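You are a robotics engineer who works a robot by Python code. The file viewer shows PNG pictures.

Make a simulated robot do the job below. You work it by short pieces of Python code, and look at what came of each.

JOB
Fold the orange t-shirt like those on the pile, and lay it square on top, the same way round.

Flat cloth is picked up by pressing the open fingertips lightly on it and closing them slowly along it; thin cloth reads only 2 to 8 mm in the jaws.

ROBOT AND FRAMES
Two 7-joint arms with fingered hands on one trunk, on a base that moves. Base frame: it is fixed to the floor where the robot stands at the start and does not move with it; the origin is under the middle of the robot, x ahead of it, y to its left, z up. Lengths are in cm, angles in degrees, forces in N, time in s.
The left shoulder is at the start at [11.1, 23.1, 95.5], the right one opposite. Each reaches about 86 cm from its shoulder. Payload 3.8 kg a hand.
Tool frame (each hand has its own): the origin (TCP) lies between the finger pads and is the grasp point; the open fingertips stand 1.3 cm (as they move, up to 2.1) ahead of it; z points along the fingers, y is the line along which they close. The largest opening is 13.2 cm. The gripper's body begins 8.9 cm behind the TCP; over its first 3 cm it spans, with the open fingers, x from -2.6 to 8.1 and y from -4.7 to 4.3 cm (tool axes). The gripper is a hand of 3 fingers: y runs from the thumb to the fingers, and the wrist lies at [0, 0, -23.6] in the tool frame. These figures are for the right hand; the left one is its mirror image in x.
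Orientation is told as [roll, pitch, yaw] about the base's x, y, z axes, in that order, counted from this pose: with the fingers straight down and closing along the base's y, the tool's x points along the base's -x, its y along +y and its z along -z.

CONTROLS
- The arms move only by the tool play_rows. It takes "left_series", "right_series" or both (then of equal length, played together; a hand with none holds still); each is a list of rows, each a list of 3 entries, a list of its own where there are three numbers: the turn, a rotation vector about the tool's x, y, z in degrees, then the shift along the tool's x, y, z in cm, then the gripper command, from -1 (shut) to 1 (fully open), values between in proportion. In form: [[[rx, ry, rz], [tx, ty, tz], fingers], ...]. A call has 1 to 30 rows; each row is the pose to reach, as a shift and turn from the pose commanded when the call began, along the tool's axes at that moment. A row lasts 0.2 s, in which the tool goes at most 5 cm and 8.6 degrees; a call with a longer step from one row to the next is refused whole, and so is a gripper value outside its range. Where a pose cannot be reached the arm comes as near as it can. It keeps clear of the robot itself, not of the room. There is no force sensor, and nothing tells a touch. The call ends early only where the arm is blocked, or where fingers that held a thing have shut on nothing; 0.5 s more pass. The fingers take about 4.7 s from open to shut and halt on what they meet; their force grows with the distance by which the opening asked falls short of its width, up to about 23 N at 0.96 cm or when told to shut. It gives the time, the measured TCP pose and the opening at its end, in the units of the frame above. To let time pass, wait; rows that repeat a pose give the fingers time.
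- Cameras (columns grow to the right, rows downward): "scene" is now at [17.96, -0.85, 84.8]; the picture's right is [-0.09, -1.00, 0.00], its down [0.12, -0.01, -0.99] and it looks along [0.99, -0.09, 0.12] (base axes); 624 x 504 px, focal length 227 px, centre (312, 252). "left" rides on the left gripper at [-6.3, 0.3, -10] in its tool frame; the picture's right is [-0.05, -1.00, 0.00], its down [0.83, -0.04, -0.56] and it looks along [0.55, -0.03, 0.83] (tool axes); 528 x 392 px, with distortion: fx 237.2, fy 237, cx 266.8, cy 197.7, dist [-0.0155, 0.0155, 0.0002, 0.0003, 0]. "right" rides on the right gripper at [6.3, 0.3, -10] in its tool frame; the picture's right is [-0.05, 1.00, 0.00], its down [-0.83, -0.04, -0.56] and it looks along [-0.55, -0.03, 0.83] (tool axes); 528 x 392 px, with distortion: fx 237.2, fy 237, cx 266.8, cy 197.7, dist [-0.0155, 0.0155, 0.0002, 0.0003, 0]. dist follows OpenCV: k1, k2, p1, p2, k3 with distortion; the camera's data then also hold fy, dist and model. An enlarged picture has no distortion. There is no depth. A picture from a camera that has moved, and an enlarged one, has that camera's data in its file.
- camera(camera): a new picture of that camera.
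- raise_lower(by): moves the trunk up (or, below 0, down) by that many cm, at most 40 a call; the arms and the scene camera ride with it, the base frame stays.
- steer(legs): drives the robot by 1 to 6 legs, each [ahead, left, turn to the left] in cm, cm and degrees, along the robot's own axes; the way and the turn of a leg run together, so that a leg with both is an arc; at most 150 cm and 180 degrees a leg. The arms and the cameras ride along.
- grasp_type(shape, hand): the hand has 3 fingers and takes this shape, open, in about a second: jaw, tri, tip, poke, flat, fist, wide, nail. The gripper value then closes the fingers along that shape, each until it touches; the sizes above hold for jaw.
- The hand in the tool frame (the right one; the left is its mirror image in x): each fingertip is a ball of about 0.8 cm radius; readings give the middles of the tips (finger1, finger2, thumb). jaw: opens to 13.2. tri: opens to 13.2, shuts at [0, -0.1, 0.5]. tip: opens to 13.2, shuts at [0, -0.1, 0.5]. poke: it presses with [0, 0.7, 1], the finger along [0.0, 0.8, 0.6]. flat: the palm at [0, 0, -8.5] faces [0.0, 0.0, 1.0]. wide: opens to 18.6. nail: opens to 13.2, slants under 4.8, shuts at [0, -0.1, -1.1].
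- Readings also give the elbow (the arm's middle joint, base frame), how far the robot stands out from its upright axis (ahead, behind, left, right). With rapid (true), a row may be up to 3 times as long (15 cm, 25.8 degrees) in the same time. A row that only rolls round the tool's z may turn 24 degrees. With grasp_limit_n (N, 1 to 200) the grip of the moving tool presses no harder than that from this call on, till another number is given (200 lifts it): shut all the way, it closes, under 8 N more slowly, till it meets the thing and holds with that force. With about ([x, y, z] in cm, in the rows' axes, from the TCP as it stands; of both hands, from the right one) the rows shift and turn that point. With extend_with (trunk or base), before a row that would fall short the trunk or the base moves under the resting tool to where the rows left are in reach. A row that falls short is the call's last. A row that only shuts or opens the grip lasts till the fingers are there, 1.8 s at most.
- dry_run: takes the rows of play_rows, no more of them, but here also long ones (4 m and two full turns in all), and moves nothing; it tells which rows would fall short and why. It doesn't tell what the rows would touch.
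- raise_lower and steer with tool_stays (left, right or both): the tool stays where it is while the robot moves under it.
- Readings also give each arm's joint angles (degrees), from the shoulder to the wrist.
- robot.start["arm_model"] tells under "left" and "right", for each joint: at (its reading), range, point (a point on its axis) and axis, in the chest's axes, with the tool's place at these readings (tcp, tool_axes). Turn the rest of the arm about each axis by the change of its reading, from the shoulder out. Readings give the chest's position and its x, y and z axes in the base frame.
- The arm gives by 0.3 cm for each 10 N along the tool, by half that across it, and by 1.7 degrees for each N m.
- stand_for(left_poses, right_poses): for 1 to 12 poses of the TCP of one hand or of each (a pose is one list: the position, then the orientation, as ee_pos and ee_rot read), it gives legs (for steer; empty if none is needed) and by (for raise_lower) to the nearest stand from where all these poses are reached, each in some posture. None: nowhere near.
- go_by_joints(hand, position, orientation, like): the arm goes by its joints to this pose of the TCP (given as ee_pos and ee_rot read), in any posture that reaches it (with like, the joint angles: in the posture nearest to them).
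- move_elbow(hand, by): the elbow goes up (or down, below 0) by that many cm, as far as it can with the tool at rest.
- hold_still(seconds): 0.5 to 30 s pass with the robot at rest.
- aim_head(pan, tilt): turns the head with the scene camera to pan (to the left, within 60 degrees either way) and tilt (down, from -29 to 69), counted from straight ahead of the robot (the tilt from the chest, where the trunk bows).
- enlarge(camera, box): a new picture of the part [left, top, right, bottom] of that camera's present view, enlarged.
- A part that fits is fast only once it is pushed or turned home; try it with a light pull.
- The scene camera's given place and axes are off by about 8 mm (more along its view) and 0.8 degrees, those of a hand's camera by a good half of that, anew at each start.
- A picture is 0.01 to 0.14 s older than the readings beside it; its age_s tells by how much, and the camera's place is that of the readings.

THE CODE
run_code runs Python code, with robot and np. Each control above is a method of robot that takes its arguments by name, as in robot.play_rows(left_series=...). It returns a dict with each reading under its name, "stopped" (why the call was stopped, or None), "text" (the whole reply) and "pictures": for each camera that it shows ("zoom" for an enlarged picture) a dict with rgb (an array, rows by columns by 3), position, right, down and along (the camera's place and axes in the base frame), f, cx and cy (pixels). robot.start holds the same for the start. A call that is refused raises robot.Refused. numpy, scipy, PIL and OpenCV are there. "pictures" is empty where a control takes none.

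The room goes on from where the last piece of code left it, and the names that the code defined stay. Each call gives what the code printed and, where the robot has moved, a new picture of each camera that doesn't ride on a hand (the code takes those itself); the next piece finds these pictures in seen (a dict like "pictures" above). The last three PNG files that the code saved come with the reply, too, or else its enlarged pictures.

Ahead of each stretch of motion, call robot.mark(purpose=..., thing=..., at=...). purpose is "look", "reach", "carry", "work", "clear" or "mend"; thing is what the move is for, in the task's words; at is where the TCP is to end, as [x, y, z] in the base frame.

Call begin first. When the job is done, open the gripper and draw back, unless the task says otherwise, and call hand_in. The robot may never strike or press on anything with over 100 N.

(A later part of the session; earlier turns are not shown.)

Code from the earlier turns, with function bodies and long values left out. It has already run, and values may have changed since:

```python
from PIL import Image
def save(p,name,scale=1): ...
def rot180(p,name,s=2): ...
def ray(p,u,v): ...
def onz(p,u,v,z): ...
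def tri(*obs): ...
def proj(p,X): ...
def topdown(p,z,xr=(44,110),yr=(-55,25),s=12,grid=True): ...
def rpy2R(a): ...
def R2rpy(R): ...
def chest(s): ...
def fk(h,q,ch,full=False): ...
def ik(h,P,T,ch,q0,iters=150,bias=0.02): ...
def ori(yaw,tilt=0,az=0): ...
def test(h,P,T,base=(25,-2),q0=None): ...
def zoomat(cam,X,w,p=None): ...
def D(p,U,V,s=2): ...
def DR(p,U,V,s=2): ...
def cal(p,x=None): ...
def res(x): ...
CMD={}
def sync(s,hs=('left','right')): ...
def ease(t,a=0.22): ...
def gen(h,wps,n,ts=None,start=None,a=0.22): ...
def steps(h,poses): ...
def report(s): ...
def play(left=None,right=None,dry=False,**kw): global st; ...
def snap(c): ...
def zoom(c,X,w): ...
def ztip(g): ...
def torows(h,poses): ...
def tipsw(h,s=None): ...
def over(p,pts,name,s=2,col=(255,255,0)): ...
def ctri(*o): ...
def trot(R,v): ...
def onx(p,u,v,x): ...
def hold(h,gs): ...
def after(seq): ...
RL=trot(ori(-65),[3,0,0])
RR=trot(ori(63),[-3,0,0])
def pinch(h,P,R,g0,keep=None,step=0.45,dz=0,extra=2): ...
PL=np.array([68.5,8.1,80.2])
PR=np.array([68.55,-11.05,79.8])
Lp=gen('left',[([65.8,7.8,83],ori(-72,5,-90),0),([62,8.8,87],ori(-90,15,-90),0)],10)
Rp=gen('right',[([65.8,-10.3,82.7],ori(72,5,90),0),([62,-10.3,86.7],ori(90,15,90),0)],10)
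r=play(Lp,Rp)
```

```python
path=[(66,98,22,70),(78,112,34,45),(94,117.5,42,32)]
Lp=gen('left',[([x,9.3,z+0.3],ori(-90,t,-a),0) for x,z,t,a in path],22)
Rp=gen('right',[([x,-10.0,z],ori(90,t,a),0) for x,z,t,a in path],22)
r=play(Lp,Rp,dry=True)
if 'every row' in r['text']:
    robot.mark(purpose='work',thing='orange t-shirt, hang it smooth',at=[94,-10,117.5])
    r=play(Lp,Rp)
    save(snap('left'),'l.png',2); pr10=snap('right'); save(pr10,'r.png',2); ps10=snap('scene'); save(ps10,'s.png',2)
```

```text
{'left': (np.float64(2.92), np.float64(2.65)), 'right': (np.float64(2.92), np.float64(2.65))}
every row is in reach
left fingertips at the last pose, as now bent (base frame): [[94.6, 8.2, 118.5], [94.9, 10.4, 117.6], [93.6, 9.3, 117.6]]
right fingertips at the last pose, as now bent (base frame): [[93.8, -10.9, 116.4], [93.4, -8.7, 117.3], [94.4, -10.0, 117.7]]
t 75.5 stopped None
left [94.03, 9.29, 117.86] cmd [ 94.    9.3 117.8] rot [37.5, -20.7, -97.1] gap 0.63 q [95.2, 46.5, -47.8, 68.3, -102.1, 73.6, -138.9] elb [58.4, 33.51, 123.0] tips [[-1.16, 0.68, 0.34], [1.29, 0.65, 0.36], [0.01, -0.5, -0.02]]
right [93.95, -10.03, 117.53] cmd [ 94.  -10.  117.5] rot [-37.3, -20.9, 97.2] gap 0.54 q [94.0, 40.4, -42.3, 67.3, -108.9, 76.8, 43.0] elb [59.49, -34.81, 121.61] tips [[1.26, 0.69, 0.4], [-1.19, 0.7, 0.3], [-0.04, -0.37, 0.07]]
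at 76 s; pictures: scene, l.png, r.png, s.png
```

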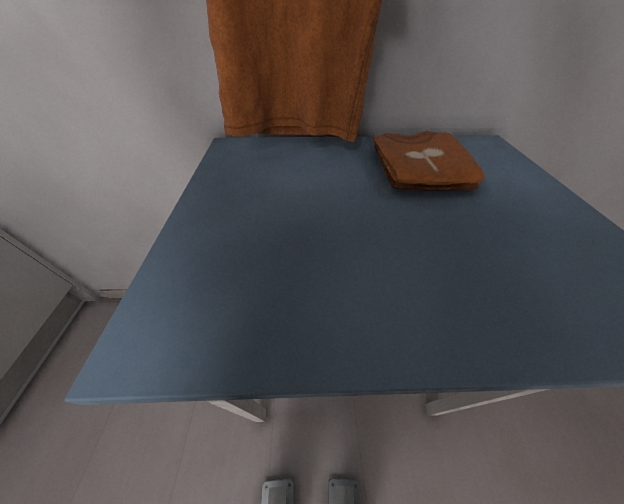

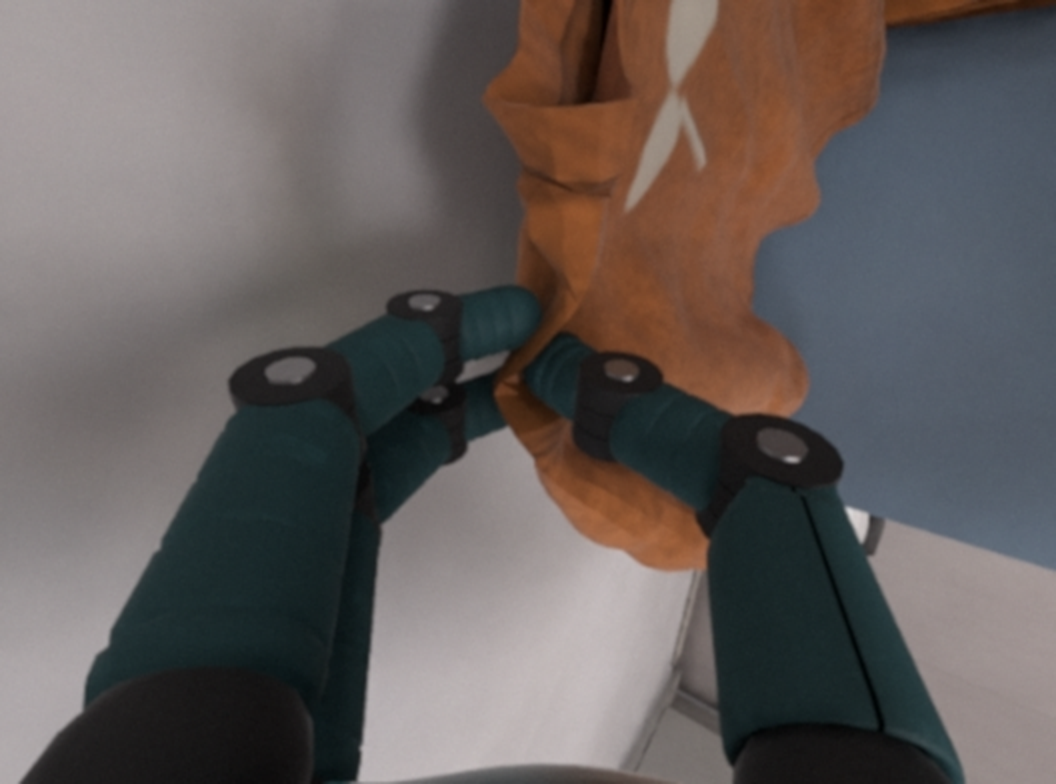

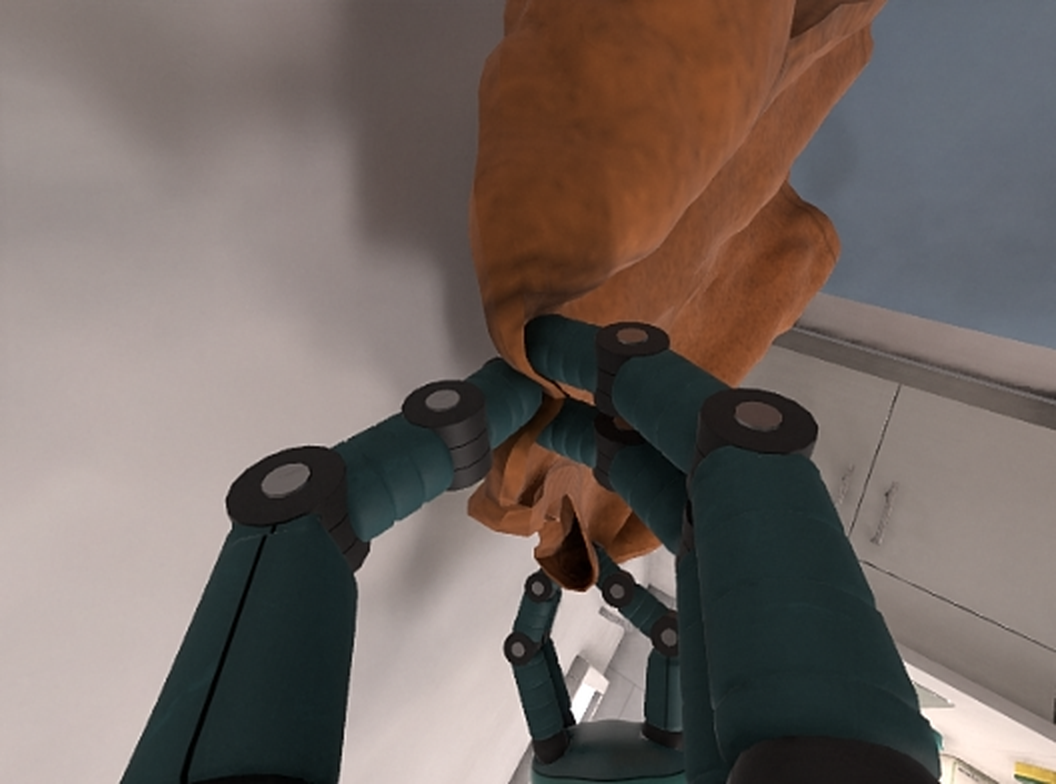

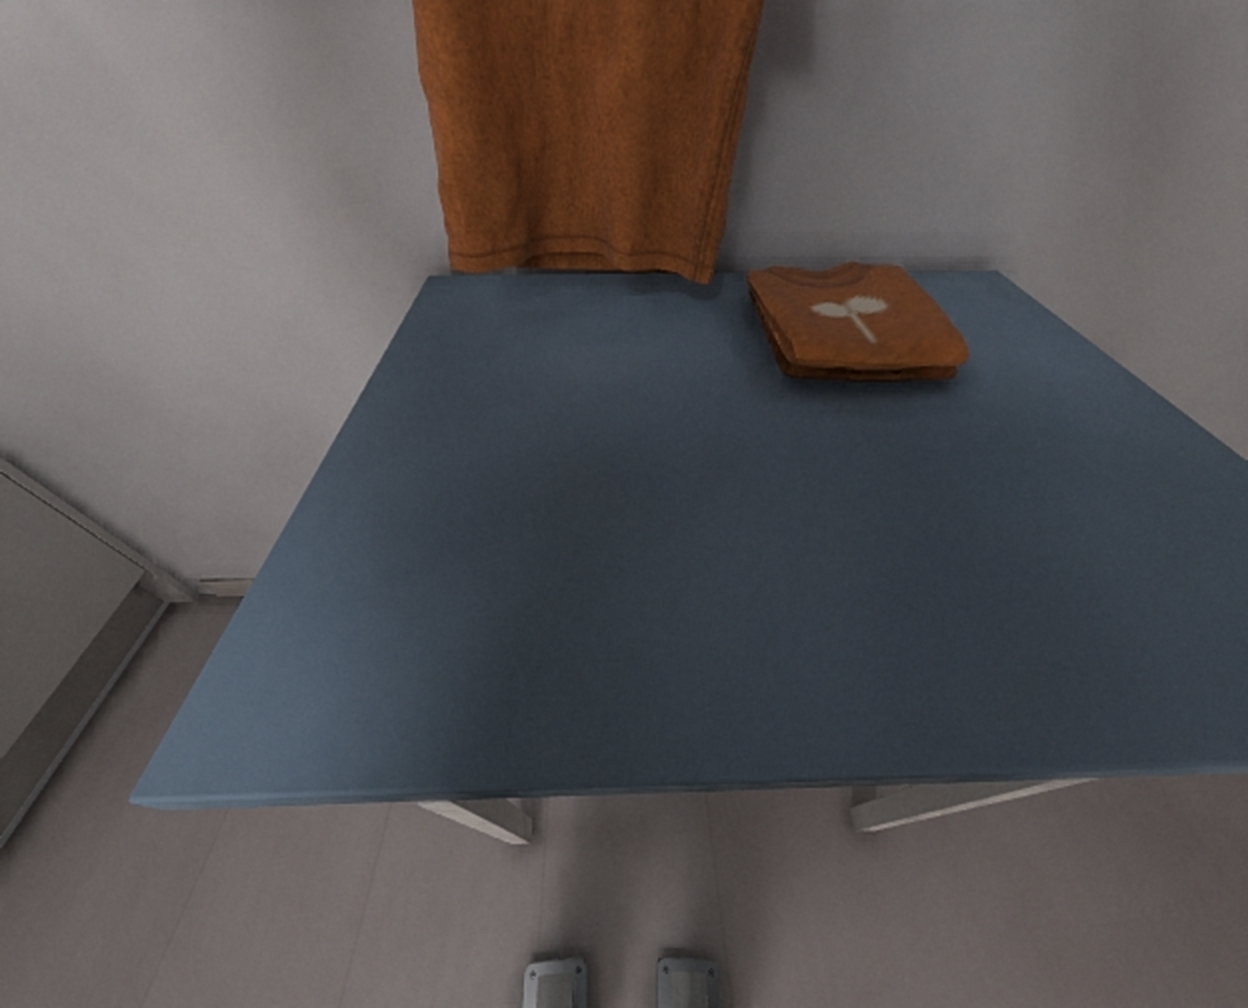

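```python
path=[(92,113.5,42,33),(80,101.5,42,38),(64,86.5,40,52),(55.3,81,38,62)]
Lp=gen('left',[([x,9.6,z+0.3],ori(-90,t,-a),0) for x,z,t,a in path],30,a=0.15)
Rp=gen('right',[([x,-10.3,z],ori(90,t,a),0) for x,z,t,a in path],30,a=0.15)
r=play(Lp,Rp,dry=True)
if 'every row' in r['text']:
    robot.mark(purpose='work',thing='orange t-shirt, lay face down',at=[55.3,-10.3,81])
    r=play(Lp,Rp)
    ps11=snap('scene'); save(ps11,'s.png',2); save(snap('right'),'r.png',2)
    z11=zoom('scene',[68,0,79],62)
    Image.fromarray(topdown(cal(z11),78.6,xr=(46,98),yr=(-28,26),s=20)).save('t1.png')
```

```text
{'left': (np.float64(2.15), np.float64(1.42)), 'right': (np.float64(2.15), np.float64(1.42))}
every row is in reach
left fingertips at the last pose, as now bent (base frame): [[55.9, 8.5, 82.0], [56.2, 10.5, 80.7], [54.8, 9.6, 81.2]]
right fingertips at the last pose, as now bent (base frame): [[54.8, -11.0, 79.9], [54.6, -9.0, 81.3], [55.7, -10.2, 81.1]]
t 83.2 stopped None
left [55.32, 9.59, 81.34] cmd [55.3  9.6 81.3] rot [20.0, -32.8, -96.1] gap 0.63 q [30.4, 68.2, -56.3, 138.7, -139.1, 47.0, -102.2] elb [38.07, 50.01, 105.01] tips [[-1.16, 0.68, 0.34], [1.29, 0.65, 0.36], [0.01, -0.5, -0.02]]
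right [55.27, -10.18, 81.02] cmd [ 55.3 -10.3  81. ] rot [-20.0, -32.7, 95.7] gap 0.54 q [27.0, 56.9, -51.6, 137.9, -142.0, 57.5, 76.0] elb [37.99, -51.0, 99.49] tips [[1.26, 0.69, 0.4], [-1.19, 0.7, 0.3], [-0.04, -0.37, 0.07]]
at 83 s; pictures: scene, s.png, r.png, t1.png
```

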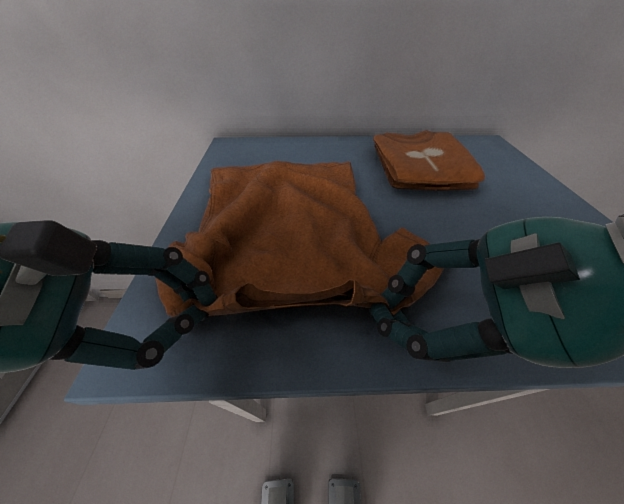

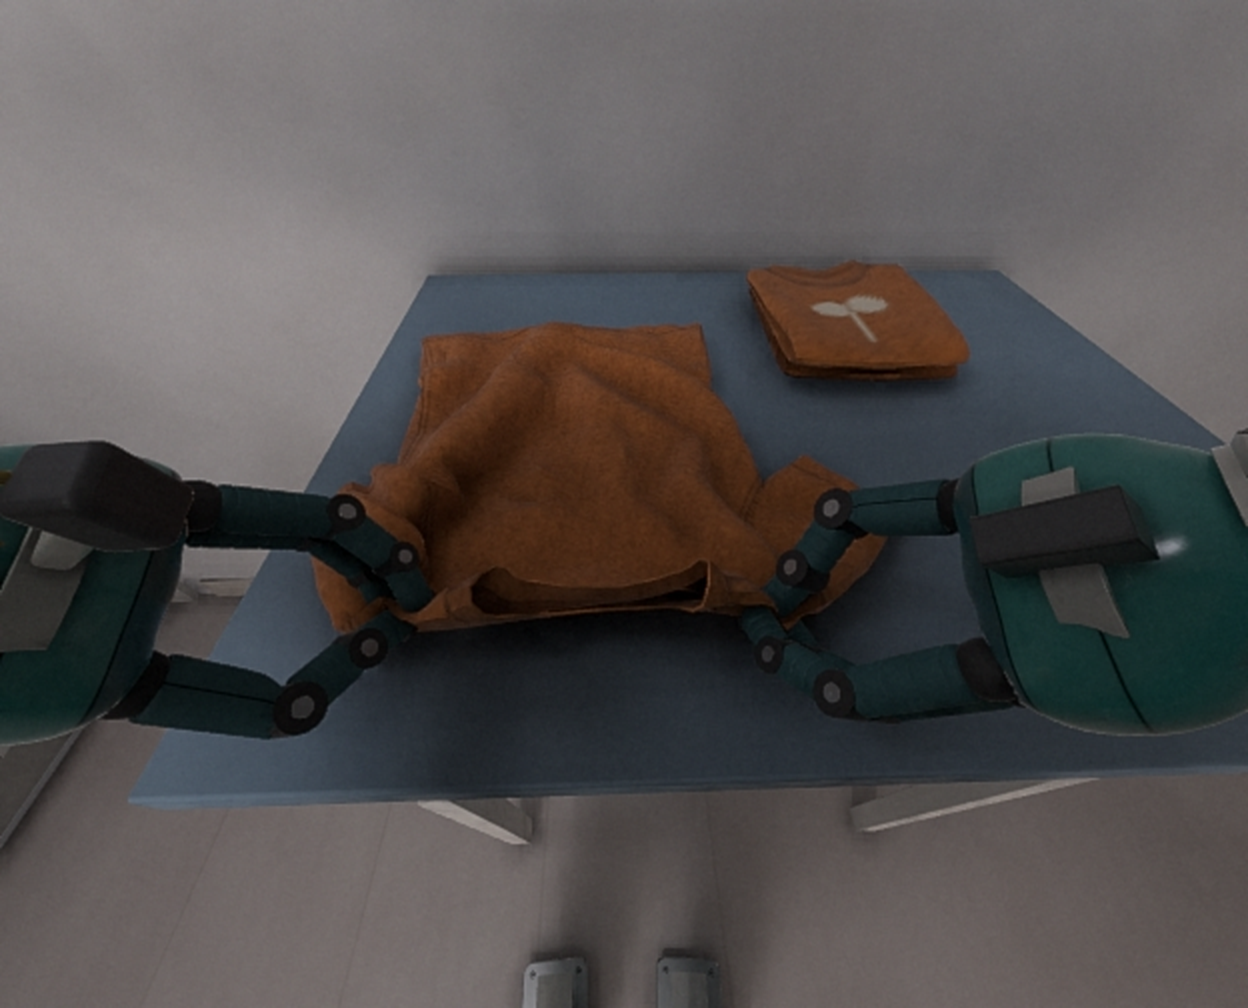

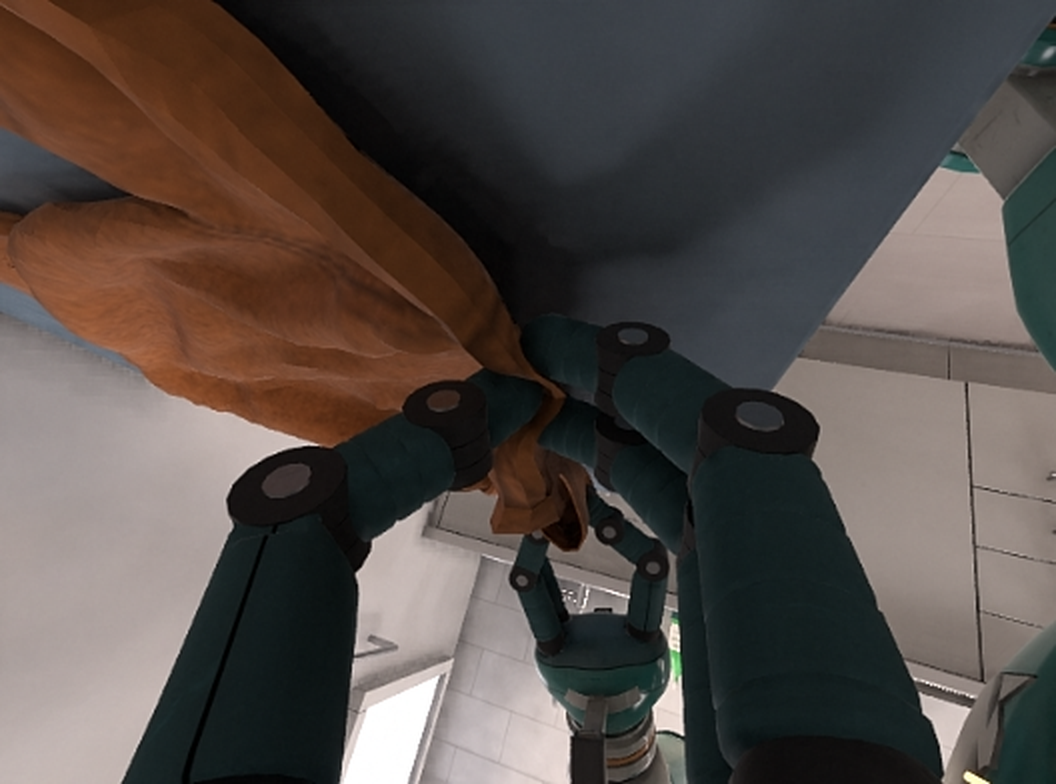

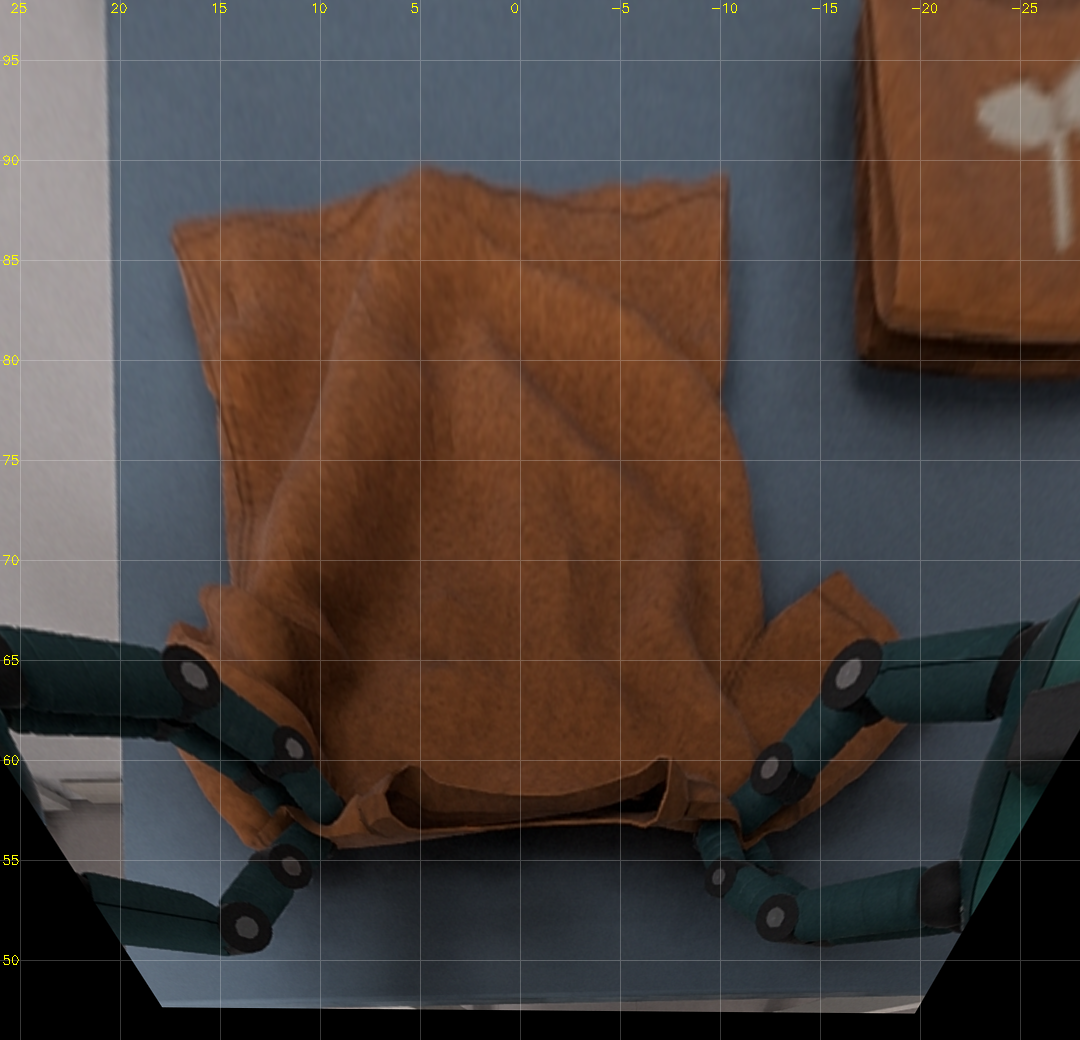

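```python
Lp=[(CMD['left'][0]+[-0.3*i,0,-0.15*i],CMD['left'][1],g) for i,g in enumerate([0,0.8,1.6,2.4,3.0])]
Rp=[(CMD['right'][0]+[-0.3*i,0,-0.05*i],CMD['right'][1],g) for i,g in enumerate([0,0.8,1.6,2.4,3.0])]
Lp+=gen('left',[([53,12,85],ori(-90,36,-66),4),([62,19,90],ori(-80,14,-80),4.4)],14,start=Lp[-1])
Rp+=gen('right',[([53,-12.7,85],ori(90,36,66),4),([62,-20,90],ori(80,14,80),4.4)],14,start=Rp[-1])
r=play(Lp,Rp,dry=True)
if 'every row' in r['text']:
    robot.mark(purpose='reach',thing='orange t-shirt, sleeves',at=[62,-20,90])
    r=play(Lp,Rp)
    pl12=snap('left'); pr12=snap('right'); z12=zoom('scene',[66,0,79],50)
    save(pl12,'l.png',2); save(pr12,'r.png',2); save(z12,'s.png',2)
```

```text
{'left': (np.float64(2.0), np.float64(3.81)), 'right': (np.float64(2.02), np.float64(3.79))}
right hand would fall short: row 11 (row 11: joint 4, 6 at its end (1 is at the shoulder); short by 0.7 cm and 1.0 degrees; another posture of the arm reaches the last pose; with extend_with the robot looks for a place from which the rows are in reach)
left fingertips at the last pose, as now bent (base frame): [[62.9, 17.9, 90.1], [62.5, 20.2, 89.5], [61.5, 18.9, 90.1]]
right fingertips at the last pose, as now bent (base frame): [[61.1, -20.9, 89.4], [61.5, -18.6, 90.1], [62.4, -20.0, 90.0]]
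at 83 s; pictures: scene
```

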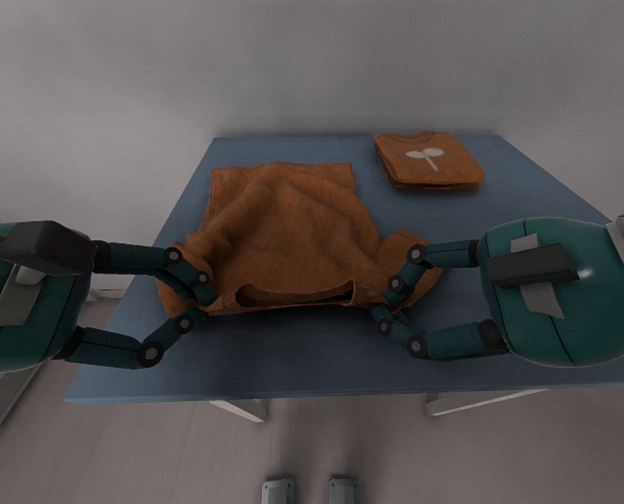

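```python
Lp=[(CMD['left'][0]+[-0.25*i,0,-0.15*i],ori(-90,38-1.5*i,-62-2*i),g) for i,g in enumerate([0,0.8,1.6,2.4,3.0])]
Rp=[(CMD['right'][0]+[-0.25*i,0,-0.08*i],ori(90,38-1.5*i,62+2*i),g) for i,g in enumerate([0,0.8,1.6,2.4,3.0])]
Lp+=gen('left',[([54.5,11.5,85],ori(-90,26,-80),4),([62,19,90],ori(-80,14,-80),4.4)],14,start=Lp[-1])
Rp+=gen('right',[([54.5,-12.5,85],ori(90,26,80),4),([62,-20,90],ori(80,14,80),4.4)],14,start=Rp[-1])
r=play(Lp,Rp,dry=True)
if 'every row' in r['text']:
    robot.mark(purpose='reach',thing='orange t-shirt, sleeves',at=[62,-20,90])
    r=play(Lp,Rp)
    pl12=snap('left'); pr12=snap('right'); z12=zoom('scene',[66,0,79],50)
    save(pl12,'l.png',2); save(pr12,'r.png',2); save(z12,'s.png',2)
```

```text
{'left': (np.float64(1.79), np.float64(2.51)), 'right': (np.float64(1.79), np.float64(2.46))}
every row is in reach
left fingertips at the last pose, as now bent (base frame): [[62.9, 17.9, 90.1], [62.5, 20.2, 89.5], [61.5, 18.9, 90.1]]
right fingertips at the last pose, as now bent (base frame): [[61.1, -20.9, 89.4], [61.5, -18.6, 90.1], [62.4, -20.0, 90.0]]
t 87.4 stopped None
left [62.05, 19.02, 90.05] cmd [62. 19. 90.] rot [0.0, -14.1, -79.8] gap 4.23 q [57.1, 75.6, -52.1, 126.1, -94.0, 74.0, -108.3] elb [44.61, 49.59, 114.81] tips [[-1.27, 3.04, 0.48], [1.1, 2.99, 0.45], [-0.03, -3.1, 0.34]]
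right [61.99, -19.96, 90.09] cmd [ 62. -20.  90.] rot [0.0, -14.2, 80.2] gap 4.29 q [52.7, 65.8, -43.9, 126.2, -98.9, 83.2, 76.0] elb [46.4, -51.59, 109.99] tips [[1.26, 2.93, 0.49], [-1.2, 3.06, 0.59], [-0.06, -3.11, 0.37]]
at 87 s; pictures: scene, l.png, r.png, s.png
```

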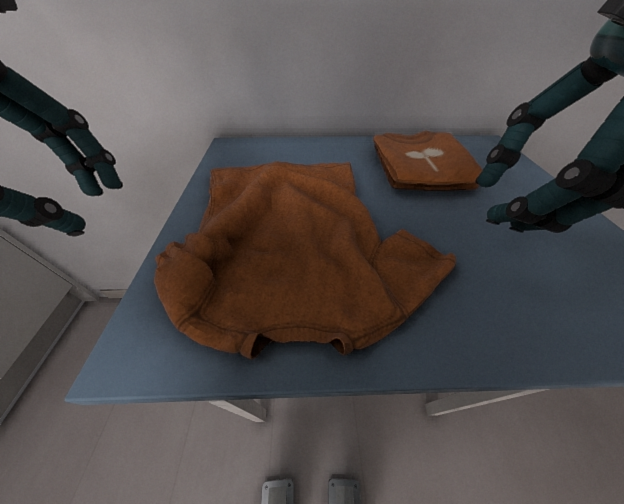

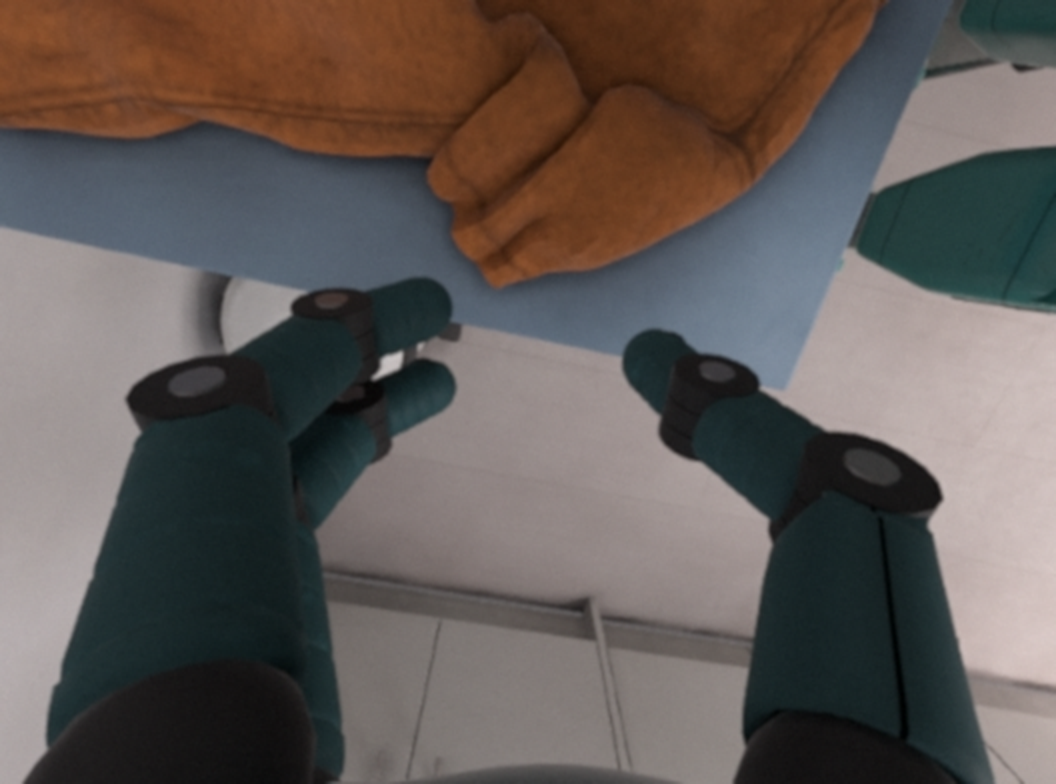

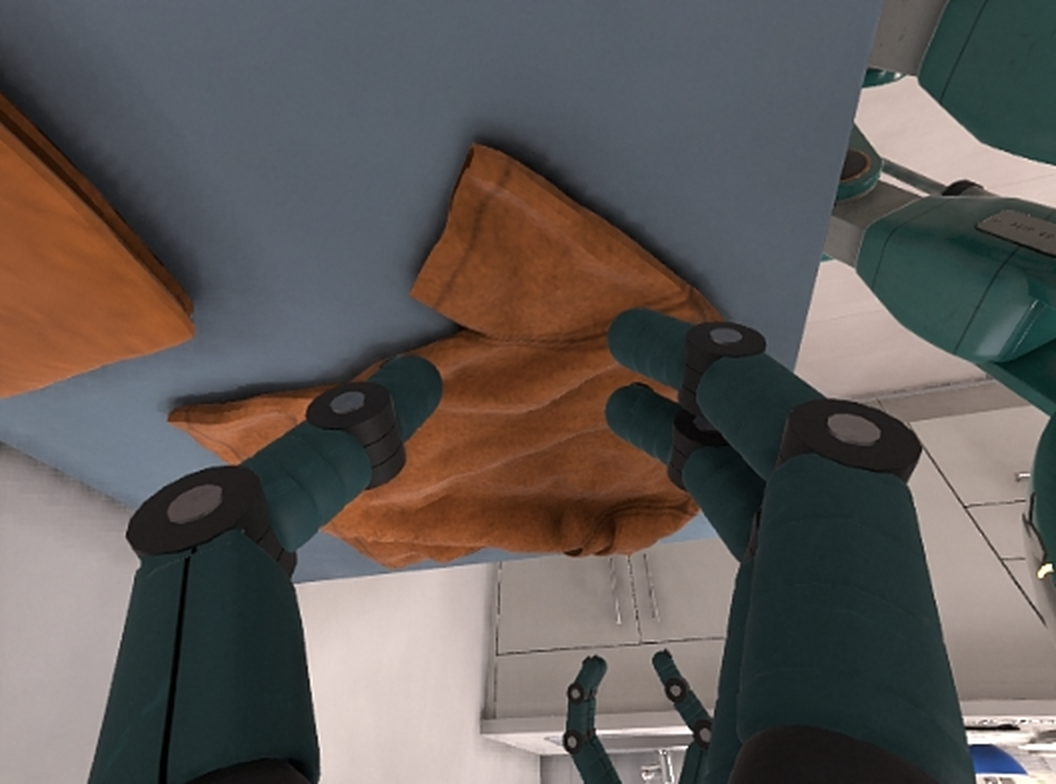

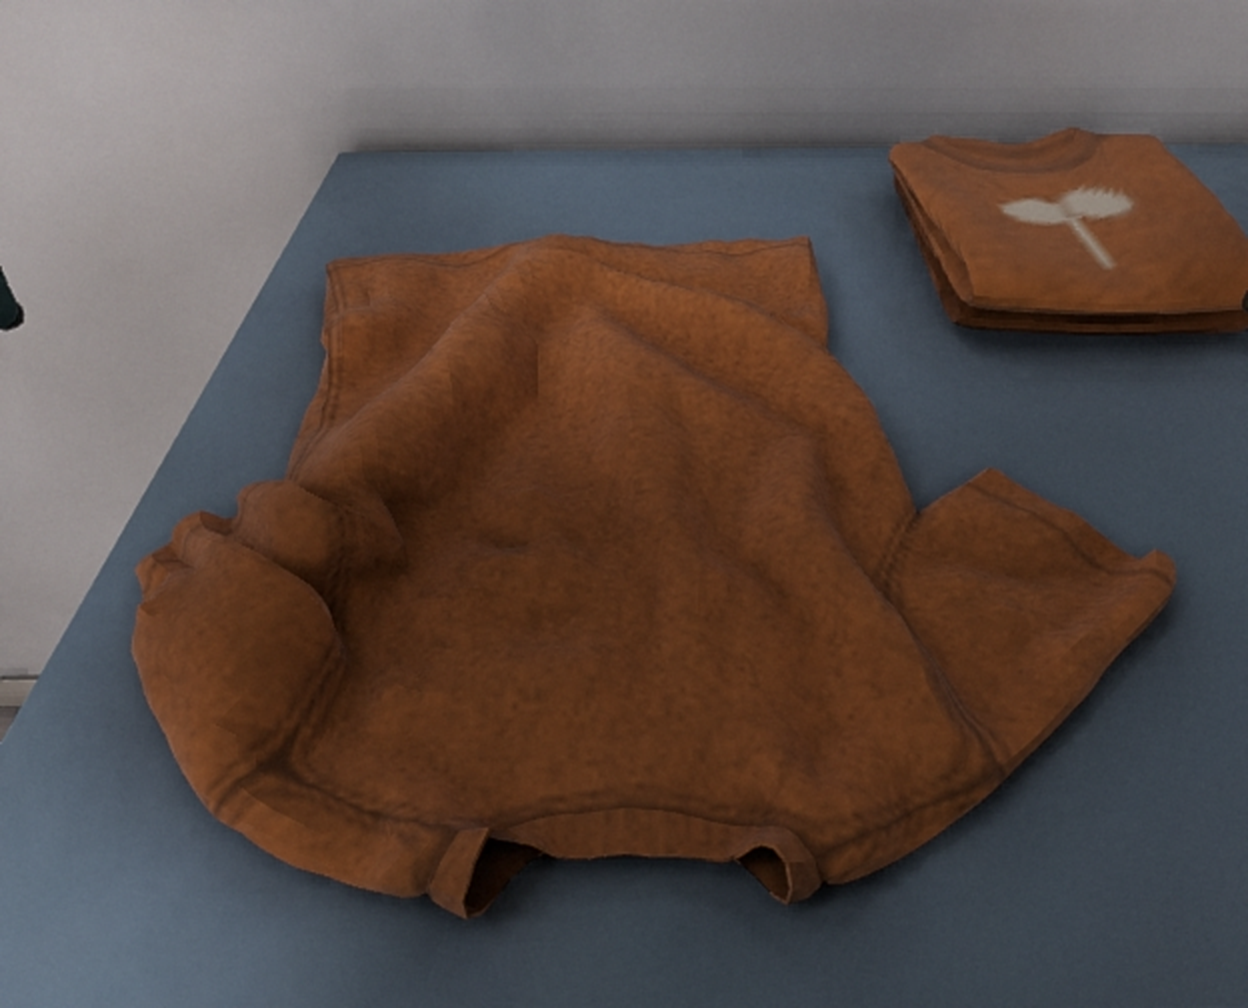

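```python
Image.fromarray(topdown(cal(z12),78.8,xr=(48,94),yr=(-26,24),s=22)).save('t1.png')
Image.fromarray(np.hstack([topdown(cal(pl12),79.5,xr=(52,76),yr=(4,24),s=28),topdown(cal(pr12),79,xr=(52,76),yr=(-24,-4),s=28)])).save('t2.png')
O={'Lcuff_top':[D(pl12,497,287),D(z12,136,570)],'Lcuff_mid':[D(pl12,454,215),D(z12,200,514)],'Lcuff_low':[D(pl12,428,178),D(z12,245,490)],
'Rcuff_top':[D(pr12,474,145),D(z12,1160,552)],'Rcuff_low':[D(pr12,412,294),D(z12,988,469)],'Rpit':[D(pr12,466,330),D(z12,916,514)],'RhemC':[D(pr12,168,416),D(z12,809,238)],
'Lseamtop':[D(pl12,735,135),D(z12,285,765)]}
for k,o in O.items(): print(k,ctri(*o))
```

```text
Lcuff_top (array([63.75, 18.6 , 78.59]), [0.03, 0.03])
Lcuff_mid (array([65.86, 16.14, 79.73]), [0.27, 0.27])
Lcuff_low (array([67.2 , 14.93, 79.67]), [0.22, 0.22])
Rcuff_top (array([ 63.87, -21.7 ,  78.42]), [0.62, 0.62])
Rcuff_low (array([ 68.69, -15.86,  78.6 ]), [0.33, 0.33])
Rpit (array([ 66.93, -12.53,  77.84]), [0.21, 0.21])
RhemC (array([ 87.88, -10.34,  78.6 ]), [0.5, 0.5])
Lseamtop (array([55.42, 10.15, 79.04]), [0.11, 0.11])
at 87 s; pictures: t1.png, t2.png
```

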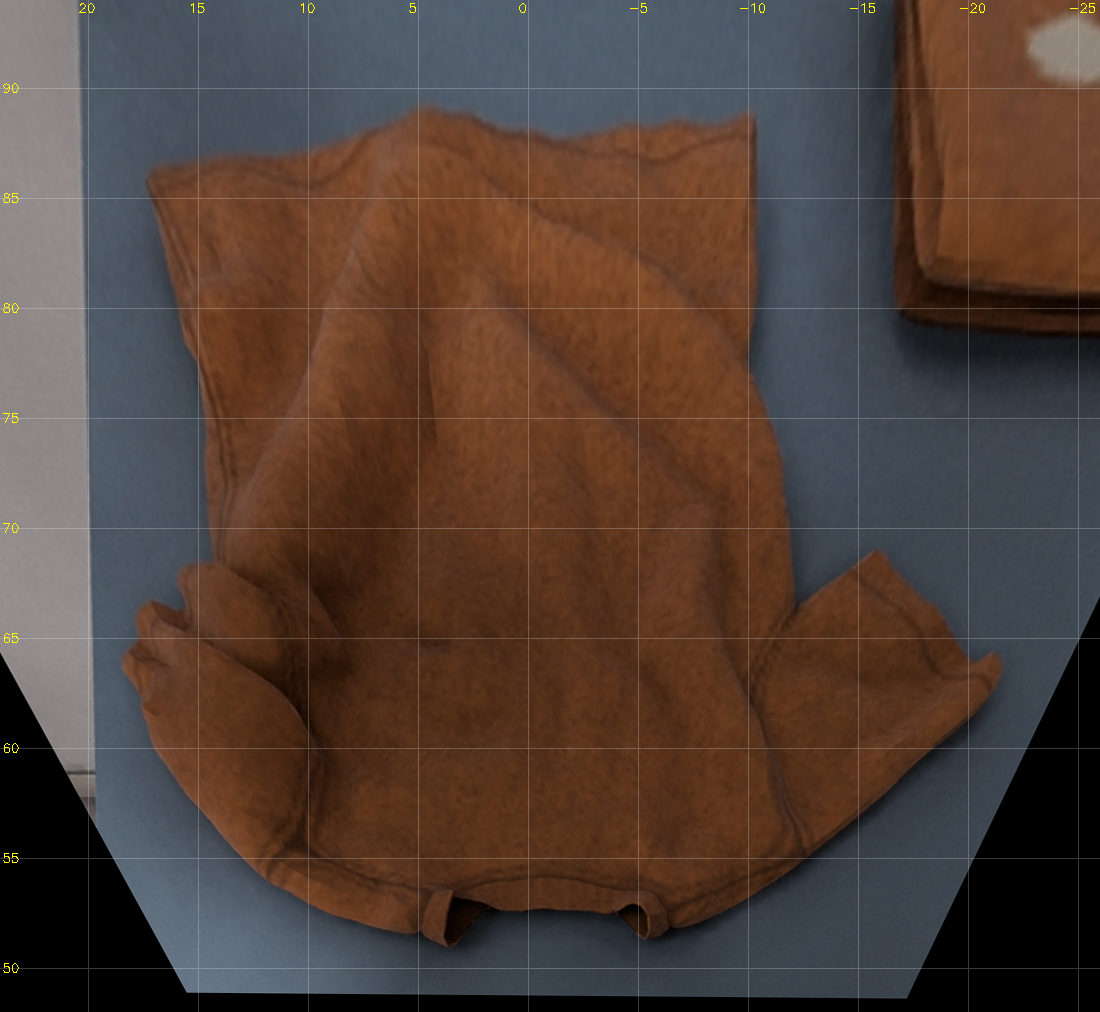

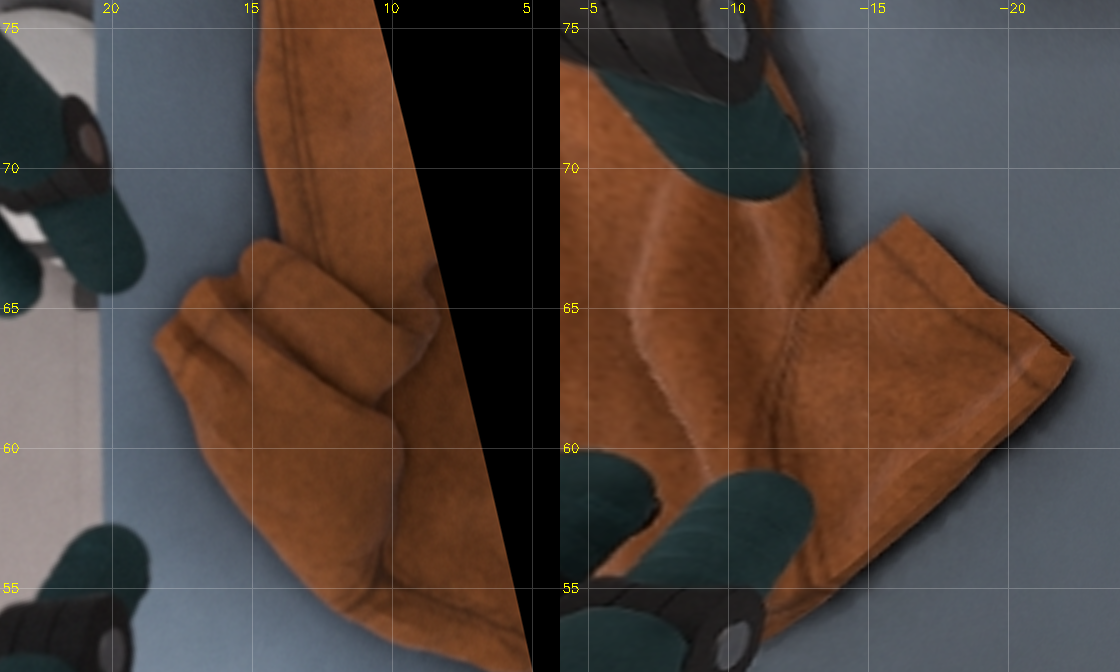

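```python
RL=trot(ori(-5,15,-5),[3,0,0]); RR=trot(ori(192,18,12),[3,0,0])
Lp=gen('left',[([74,18,90],ori(-42,15,-40),4.0),([84.1,16.0,84.5],RL,3.6)],18,ts=[0.5,1])
Rp=gen('right',[([74,-14,90],ori(136,16,45),4.0),([86.3,-9.5,84.5],RR,3.6)],18,ts=[0.5,1],a=0.15)
r=play(Lp,Rp,dry=True)
if 'every row' in r['text']:
    robot.mark(purpose='reach',thing='orange t-shirt, hem corners',at=[86.3,-9.5,84.5])
    r=play(Lp,Rp)
    pl13=snap('left'); pr13=snap('right'); z13=zoom('scene',[85,3,80],40)
    for h,p,n in(('left',pl13,'l.png'),('right',pr13,'r.png')):
        T=tipsw(h); T[:,2]=78.4; over(p,T,n)
    Image.fromarray(np.hstack([topdown(cal(pl13),78.7,xr=(76,94),yr=(6,24),s=32),topdown(cal(pr13),78.5,xr=(76,94),yr=(-18,0),s=32)])).save('t2.png')
```

```text
{'left': (np.float64(1.76), np.float64(5.47)), 'right': (np.float64(1.97), np.float64(7.59))}
every row is in reach
left fingertips at the last pose, as now bent (base frame): [[85.7, 18.9, 84.2], [83.4, 19.1, 83.6], [83.9, 12.9, 84.3]]
right fingertips at the last pose, as now bent (base frame): [[88.2, -12.0, 84.3], [86.0, -12.6, 83.5], [85.7, -6.4, 84.3]]
t 91.5 stopped None
left [84.08, 16.01, 84.58] cmd [84.1 16.  84.5] rot [-3.0, -15.1, -5.1] gap 3.54 q [68.1, 45.1, -56.6, 80.6, -115.4, 75.9, -49.1] elb [55.21, 37.0, 108.6] tips [[-1.21, 2.61, 0.5], [1.18, 2.62, 0.55], [0.02, -2.68, 0.36]]
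right [86.27, -9.4, 84.51] cmd [86.3 -9.5 84.5] rot [-3.3, 17.9, -168.1] gap 3.69 q [78.3, 33.4, -67.6, 70.3, -113.0, 68.8, -48.9] elb [58.79, -33.59, 110.51] tips [[1.25, 2.66, 0.47], [-1.13, 2.72, 0.55], [0.08, -2.76, 0.34]]
at 91 s; pictures: scene, l.png, r.png, t2.png
```

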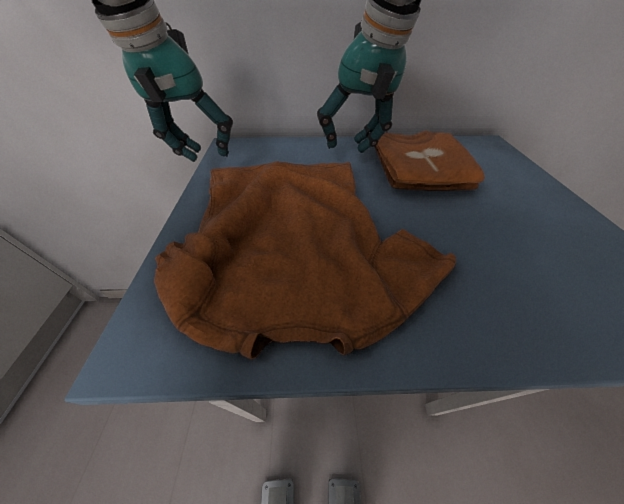

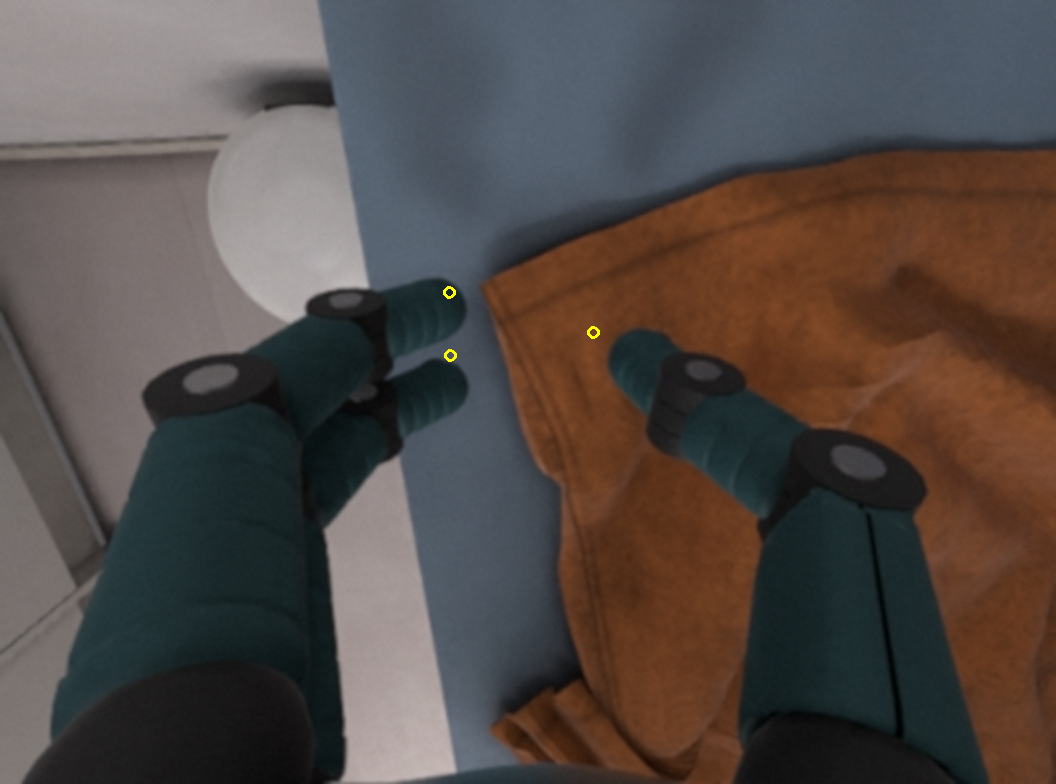

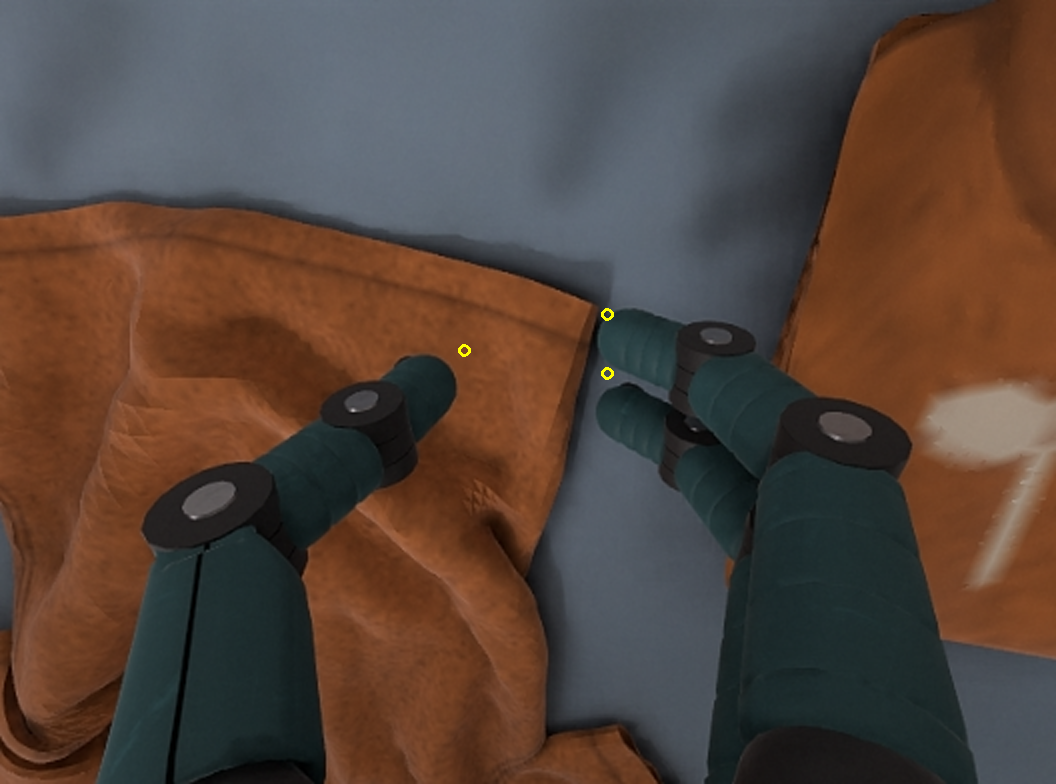

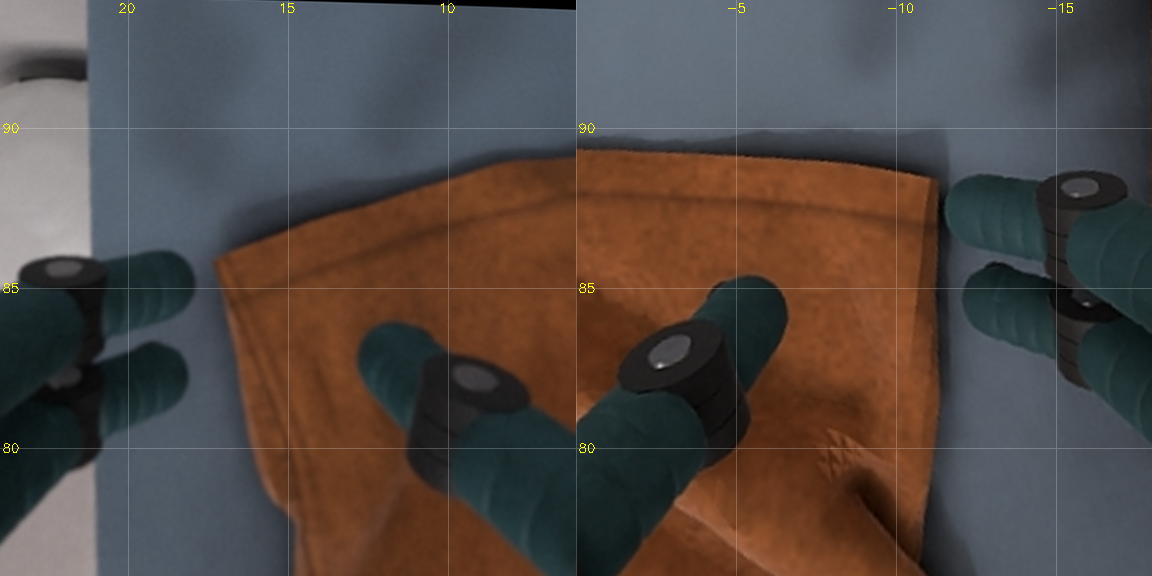

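```python
RL=trot(ori(-5,15,-5),[-2,0,0]); RR=trot(ori(190,18,10),[-2.5,0,0])
PL=np.array([84.0,15.7,79.7]); PR=np.array([86.2,-10.3,79.5])
robot.mark(purpose='reach',thing='orange t-shirt, hem corners',at=PR.tolist())
r=play(gen('left',[(PL,RL,3.6)],7),gen('right',[(PR,RR,3.6)],7))
print(tipsw('left').round(2),tipsw('right').round(2))
save(snap('left'),'l.png',1); save(snap('right'),'r.png',1)
```

```text
t 93.3 stopped None
left [84.03, 15.7, 80.26] cmd [84.  15.7 79.7] rot [2.2, -15.0, -5.2] gap 3.63 q [67.5, 40.5, -61.1, 76.2, -121.6, 74.6, -46.2] elb [55.59, 34.81, 106.99] tips [[-1.21, 2.61, 0.5], [1.18, 2.62, 0.55], [0.02, -2.68, 0.36]]
right [86.25, -10.25, 79.89] cmd [ 86.2 -10.3  79.5] rot [2.7, 18.0, -169.9] gap 3.72 q [76.8, 28.9, -72.1, 65.3, -119.4, 67.8, -43.7] elb [58.68, -31.39, 108.7] tips [[1.21, 2.58, 0.5], [-1.17, 2.53, 0.5], [0.08, -2.76, 0.34]]
[[85.54 18.2  80.19]
 [83.25 18.42 79.52]
 [83.89 13.04 79.81]] [[ 87.95 -12.59  79.9 ]
 [ 85.72 -12.94  79.17]
 [ 85.99  -7.51  79.47]]
at 93 s; pictures: scene, l.png, r.png
```

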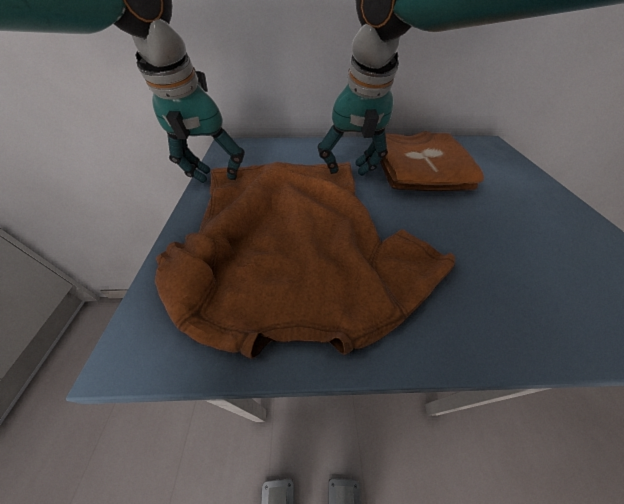

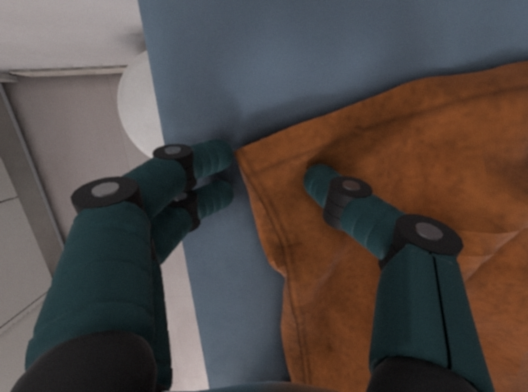

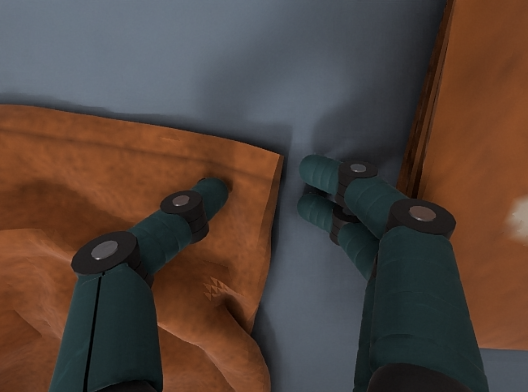

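```python
PL=np.array([84.0,15.7,80.05]); PR=np.array([86.2,-10.3,79.72])
Lp=[(PL,RL,3.6)]+pinch('left',PL,RL,3.6,None,dz=-0.15); Rp=[(PR,RR,3.6)]+pinch('right',PR,RR,3.6,None,dz=-0.15)
r=play(Lp,Rp)
print(tipsw('left').round(2),tipsw('right').round(2))
save(snap('left'),'l.png',2); save(snap('right'),'r.png',2)
```

```text
t 96.3 stopped None
left [84.01, 15.73, 80.1] cmd [84.  15.7 79.9] rot [2.0, -14.9, -5.2] gap 0.66 q [67.4, 40.7, -61.1, 76.4, -121.4, 74.5, -46.3] elb [55.57, 34.89, 107.02] tips [[-1.21, 0.8, 0.33], [1.18, 0.71, 0.28], [0.02, -0.59, 0.09]]
right [86.17, -10.27, 79.76] cmd [ 86.2  -10.3   79.57] rot [2.4, 17.9, -170.0] gap 0.6 q [76.7, 29.2, -72.1, 65.9, -119.3, 67.8, -43.6] elb [58.71, -31.6, 108.6] tips [[1.18, 0.71, 0.39], [-1.23, 0.76, 0.26], [0.0, -0.65, 0.14]]
[[85.33 16.42 80.12]
 [83.   16.54 79.55]
 [83.97 15.15 79.99]] [[ 87.51 -10.77  79.78]
 [ 85.22 -11.22  79.17]
 [ 86.11  -9.63  79.6 ]]
at 97 s; pictures: scene, l.png, r.png
```

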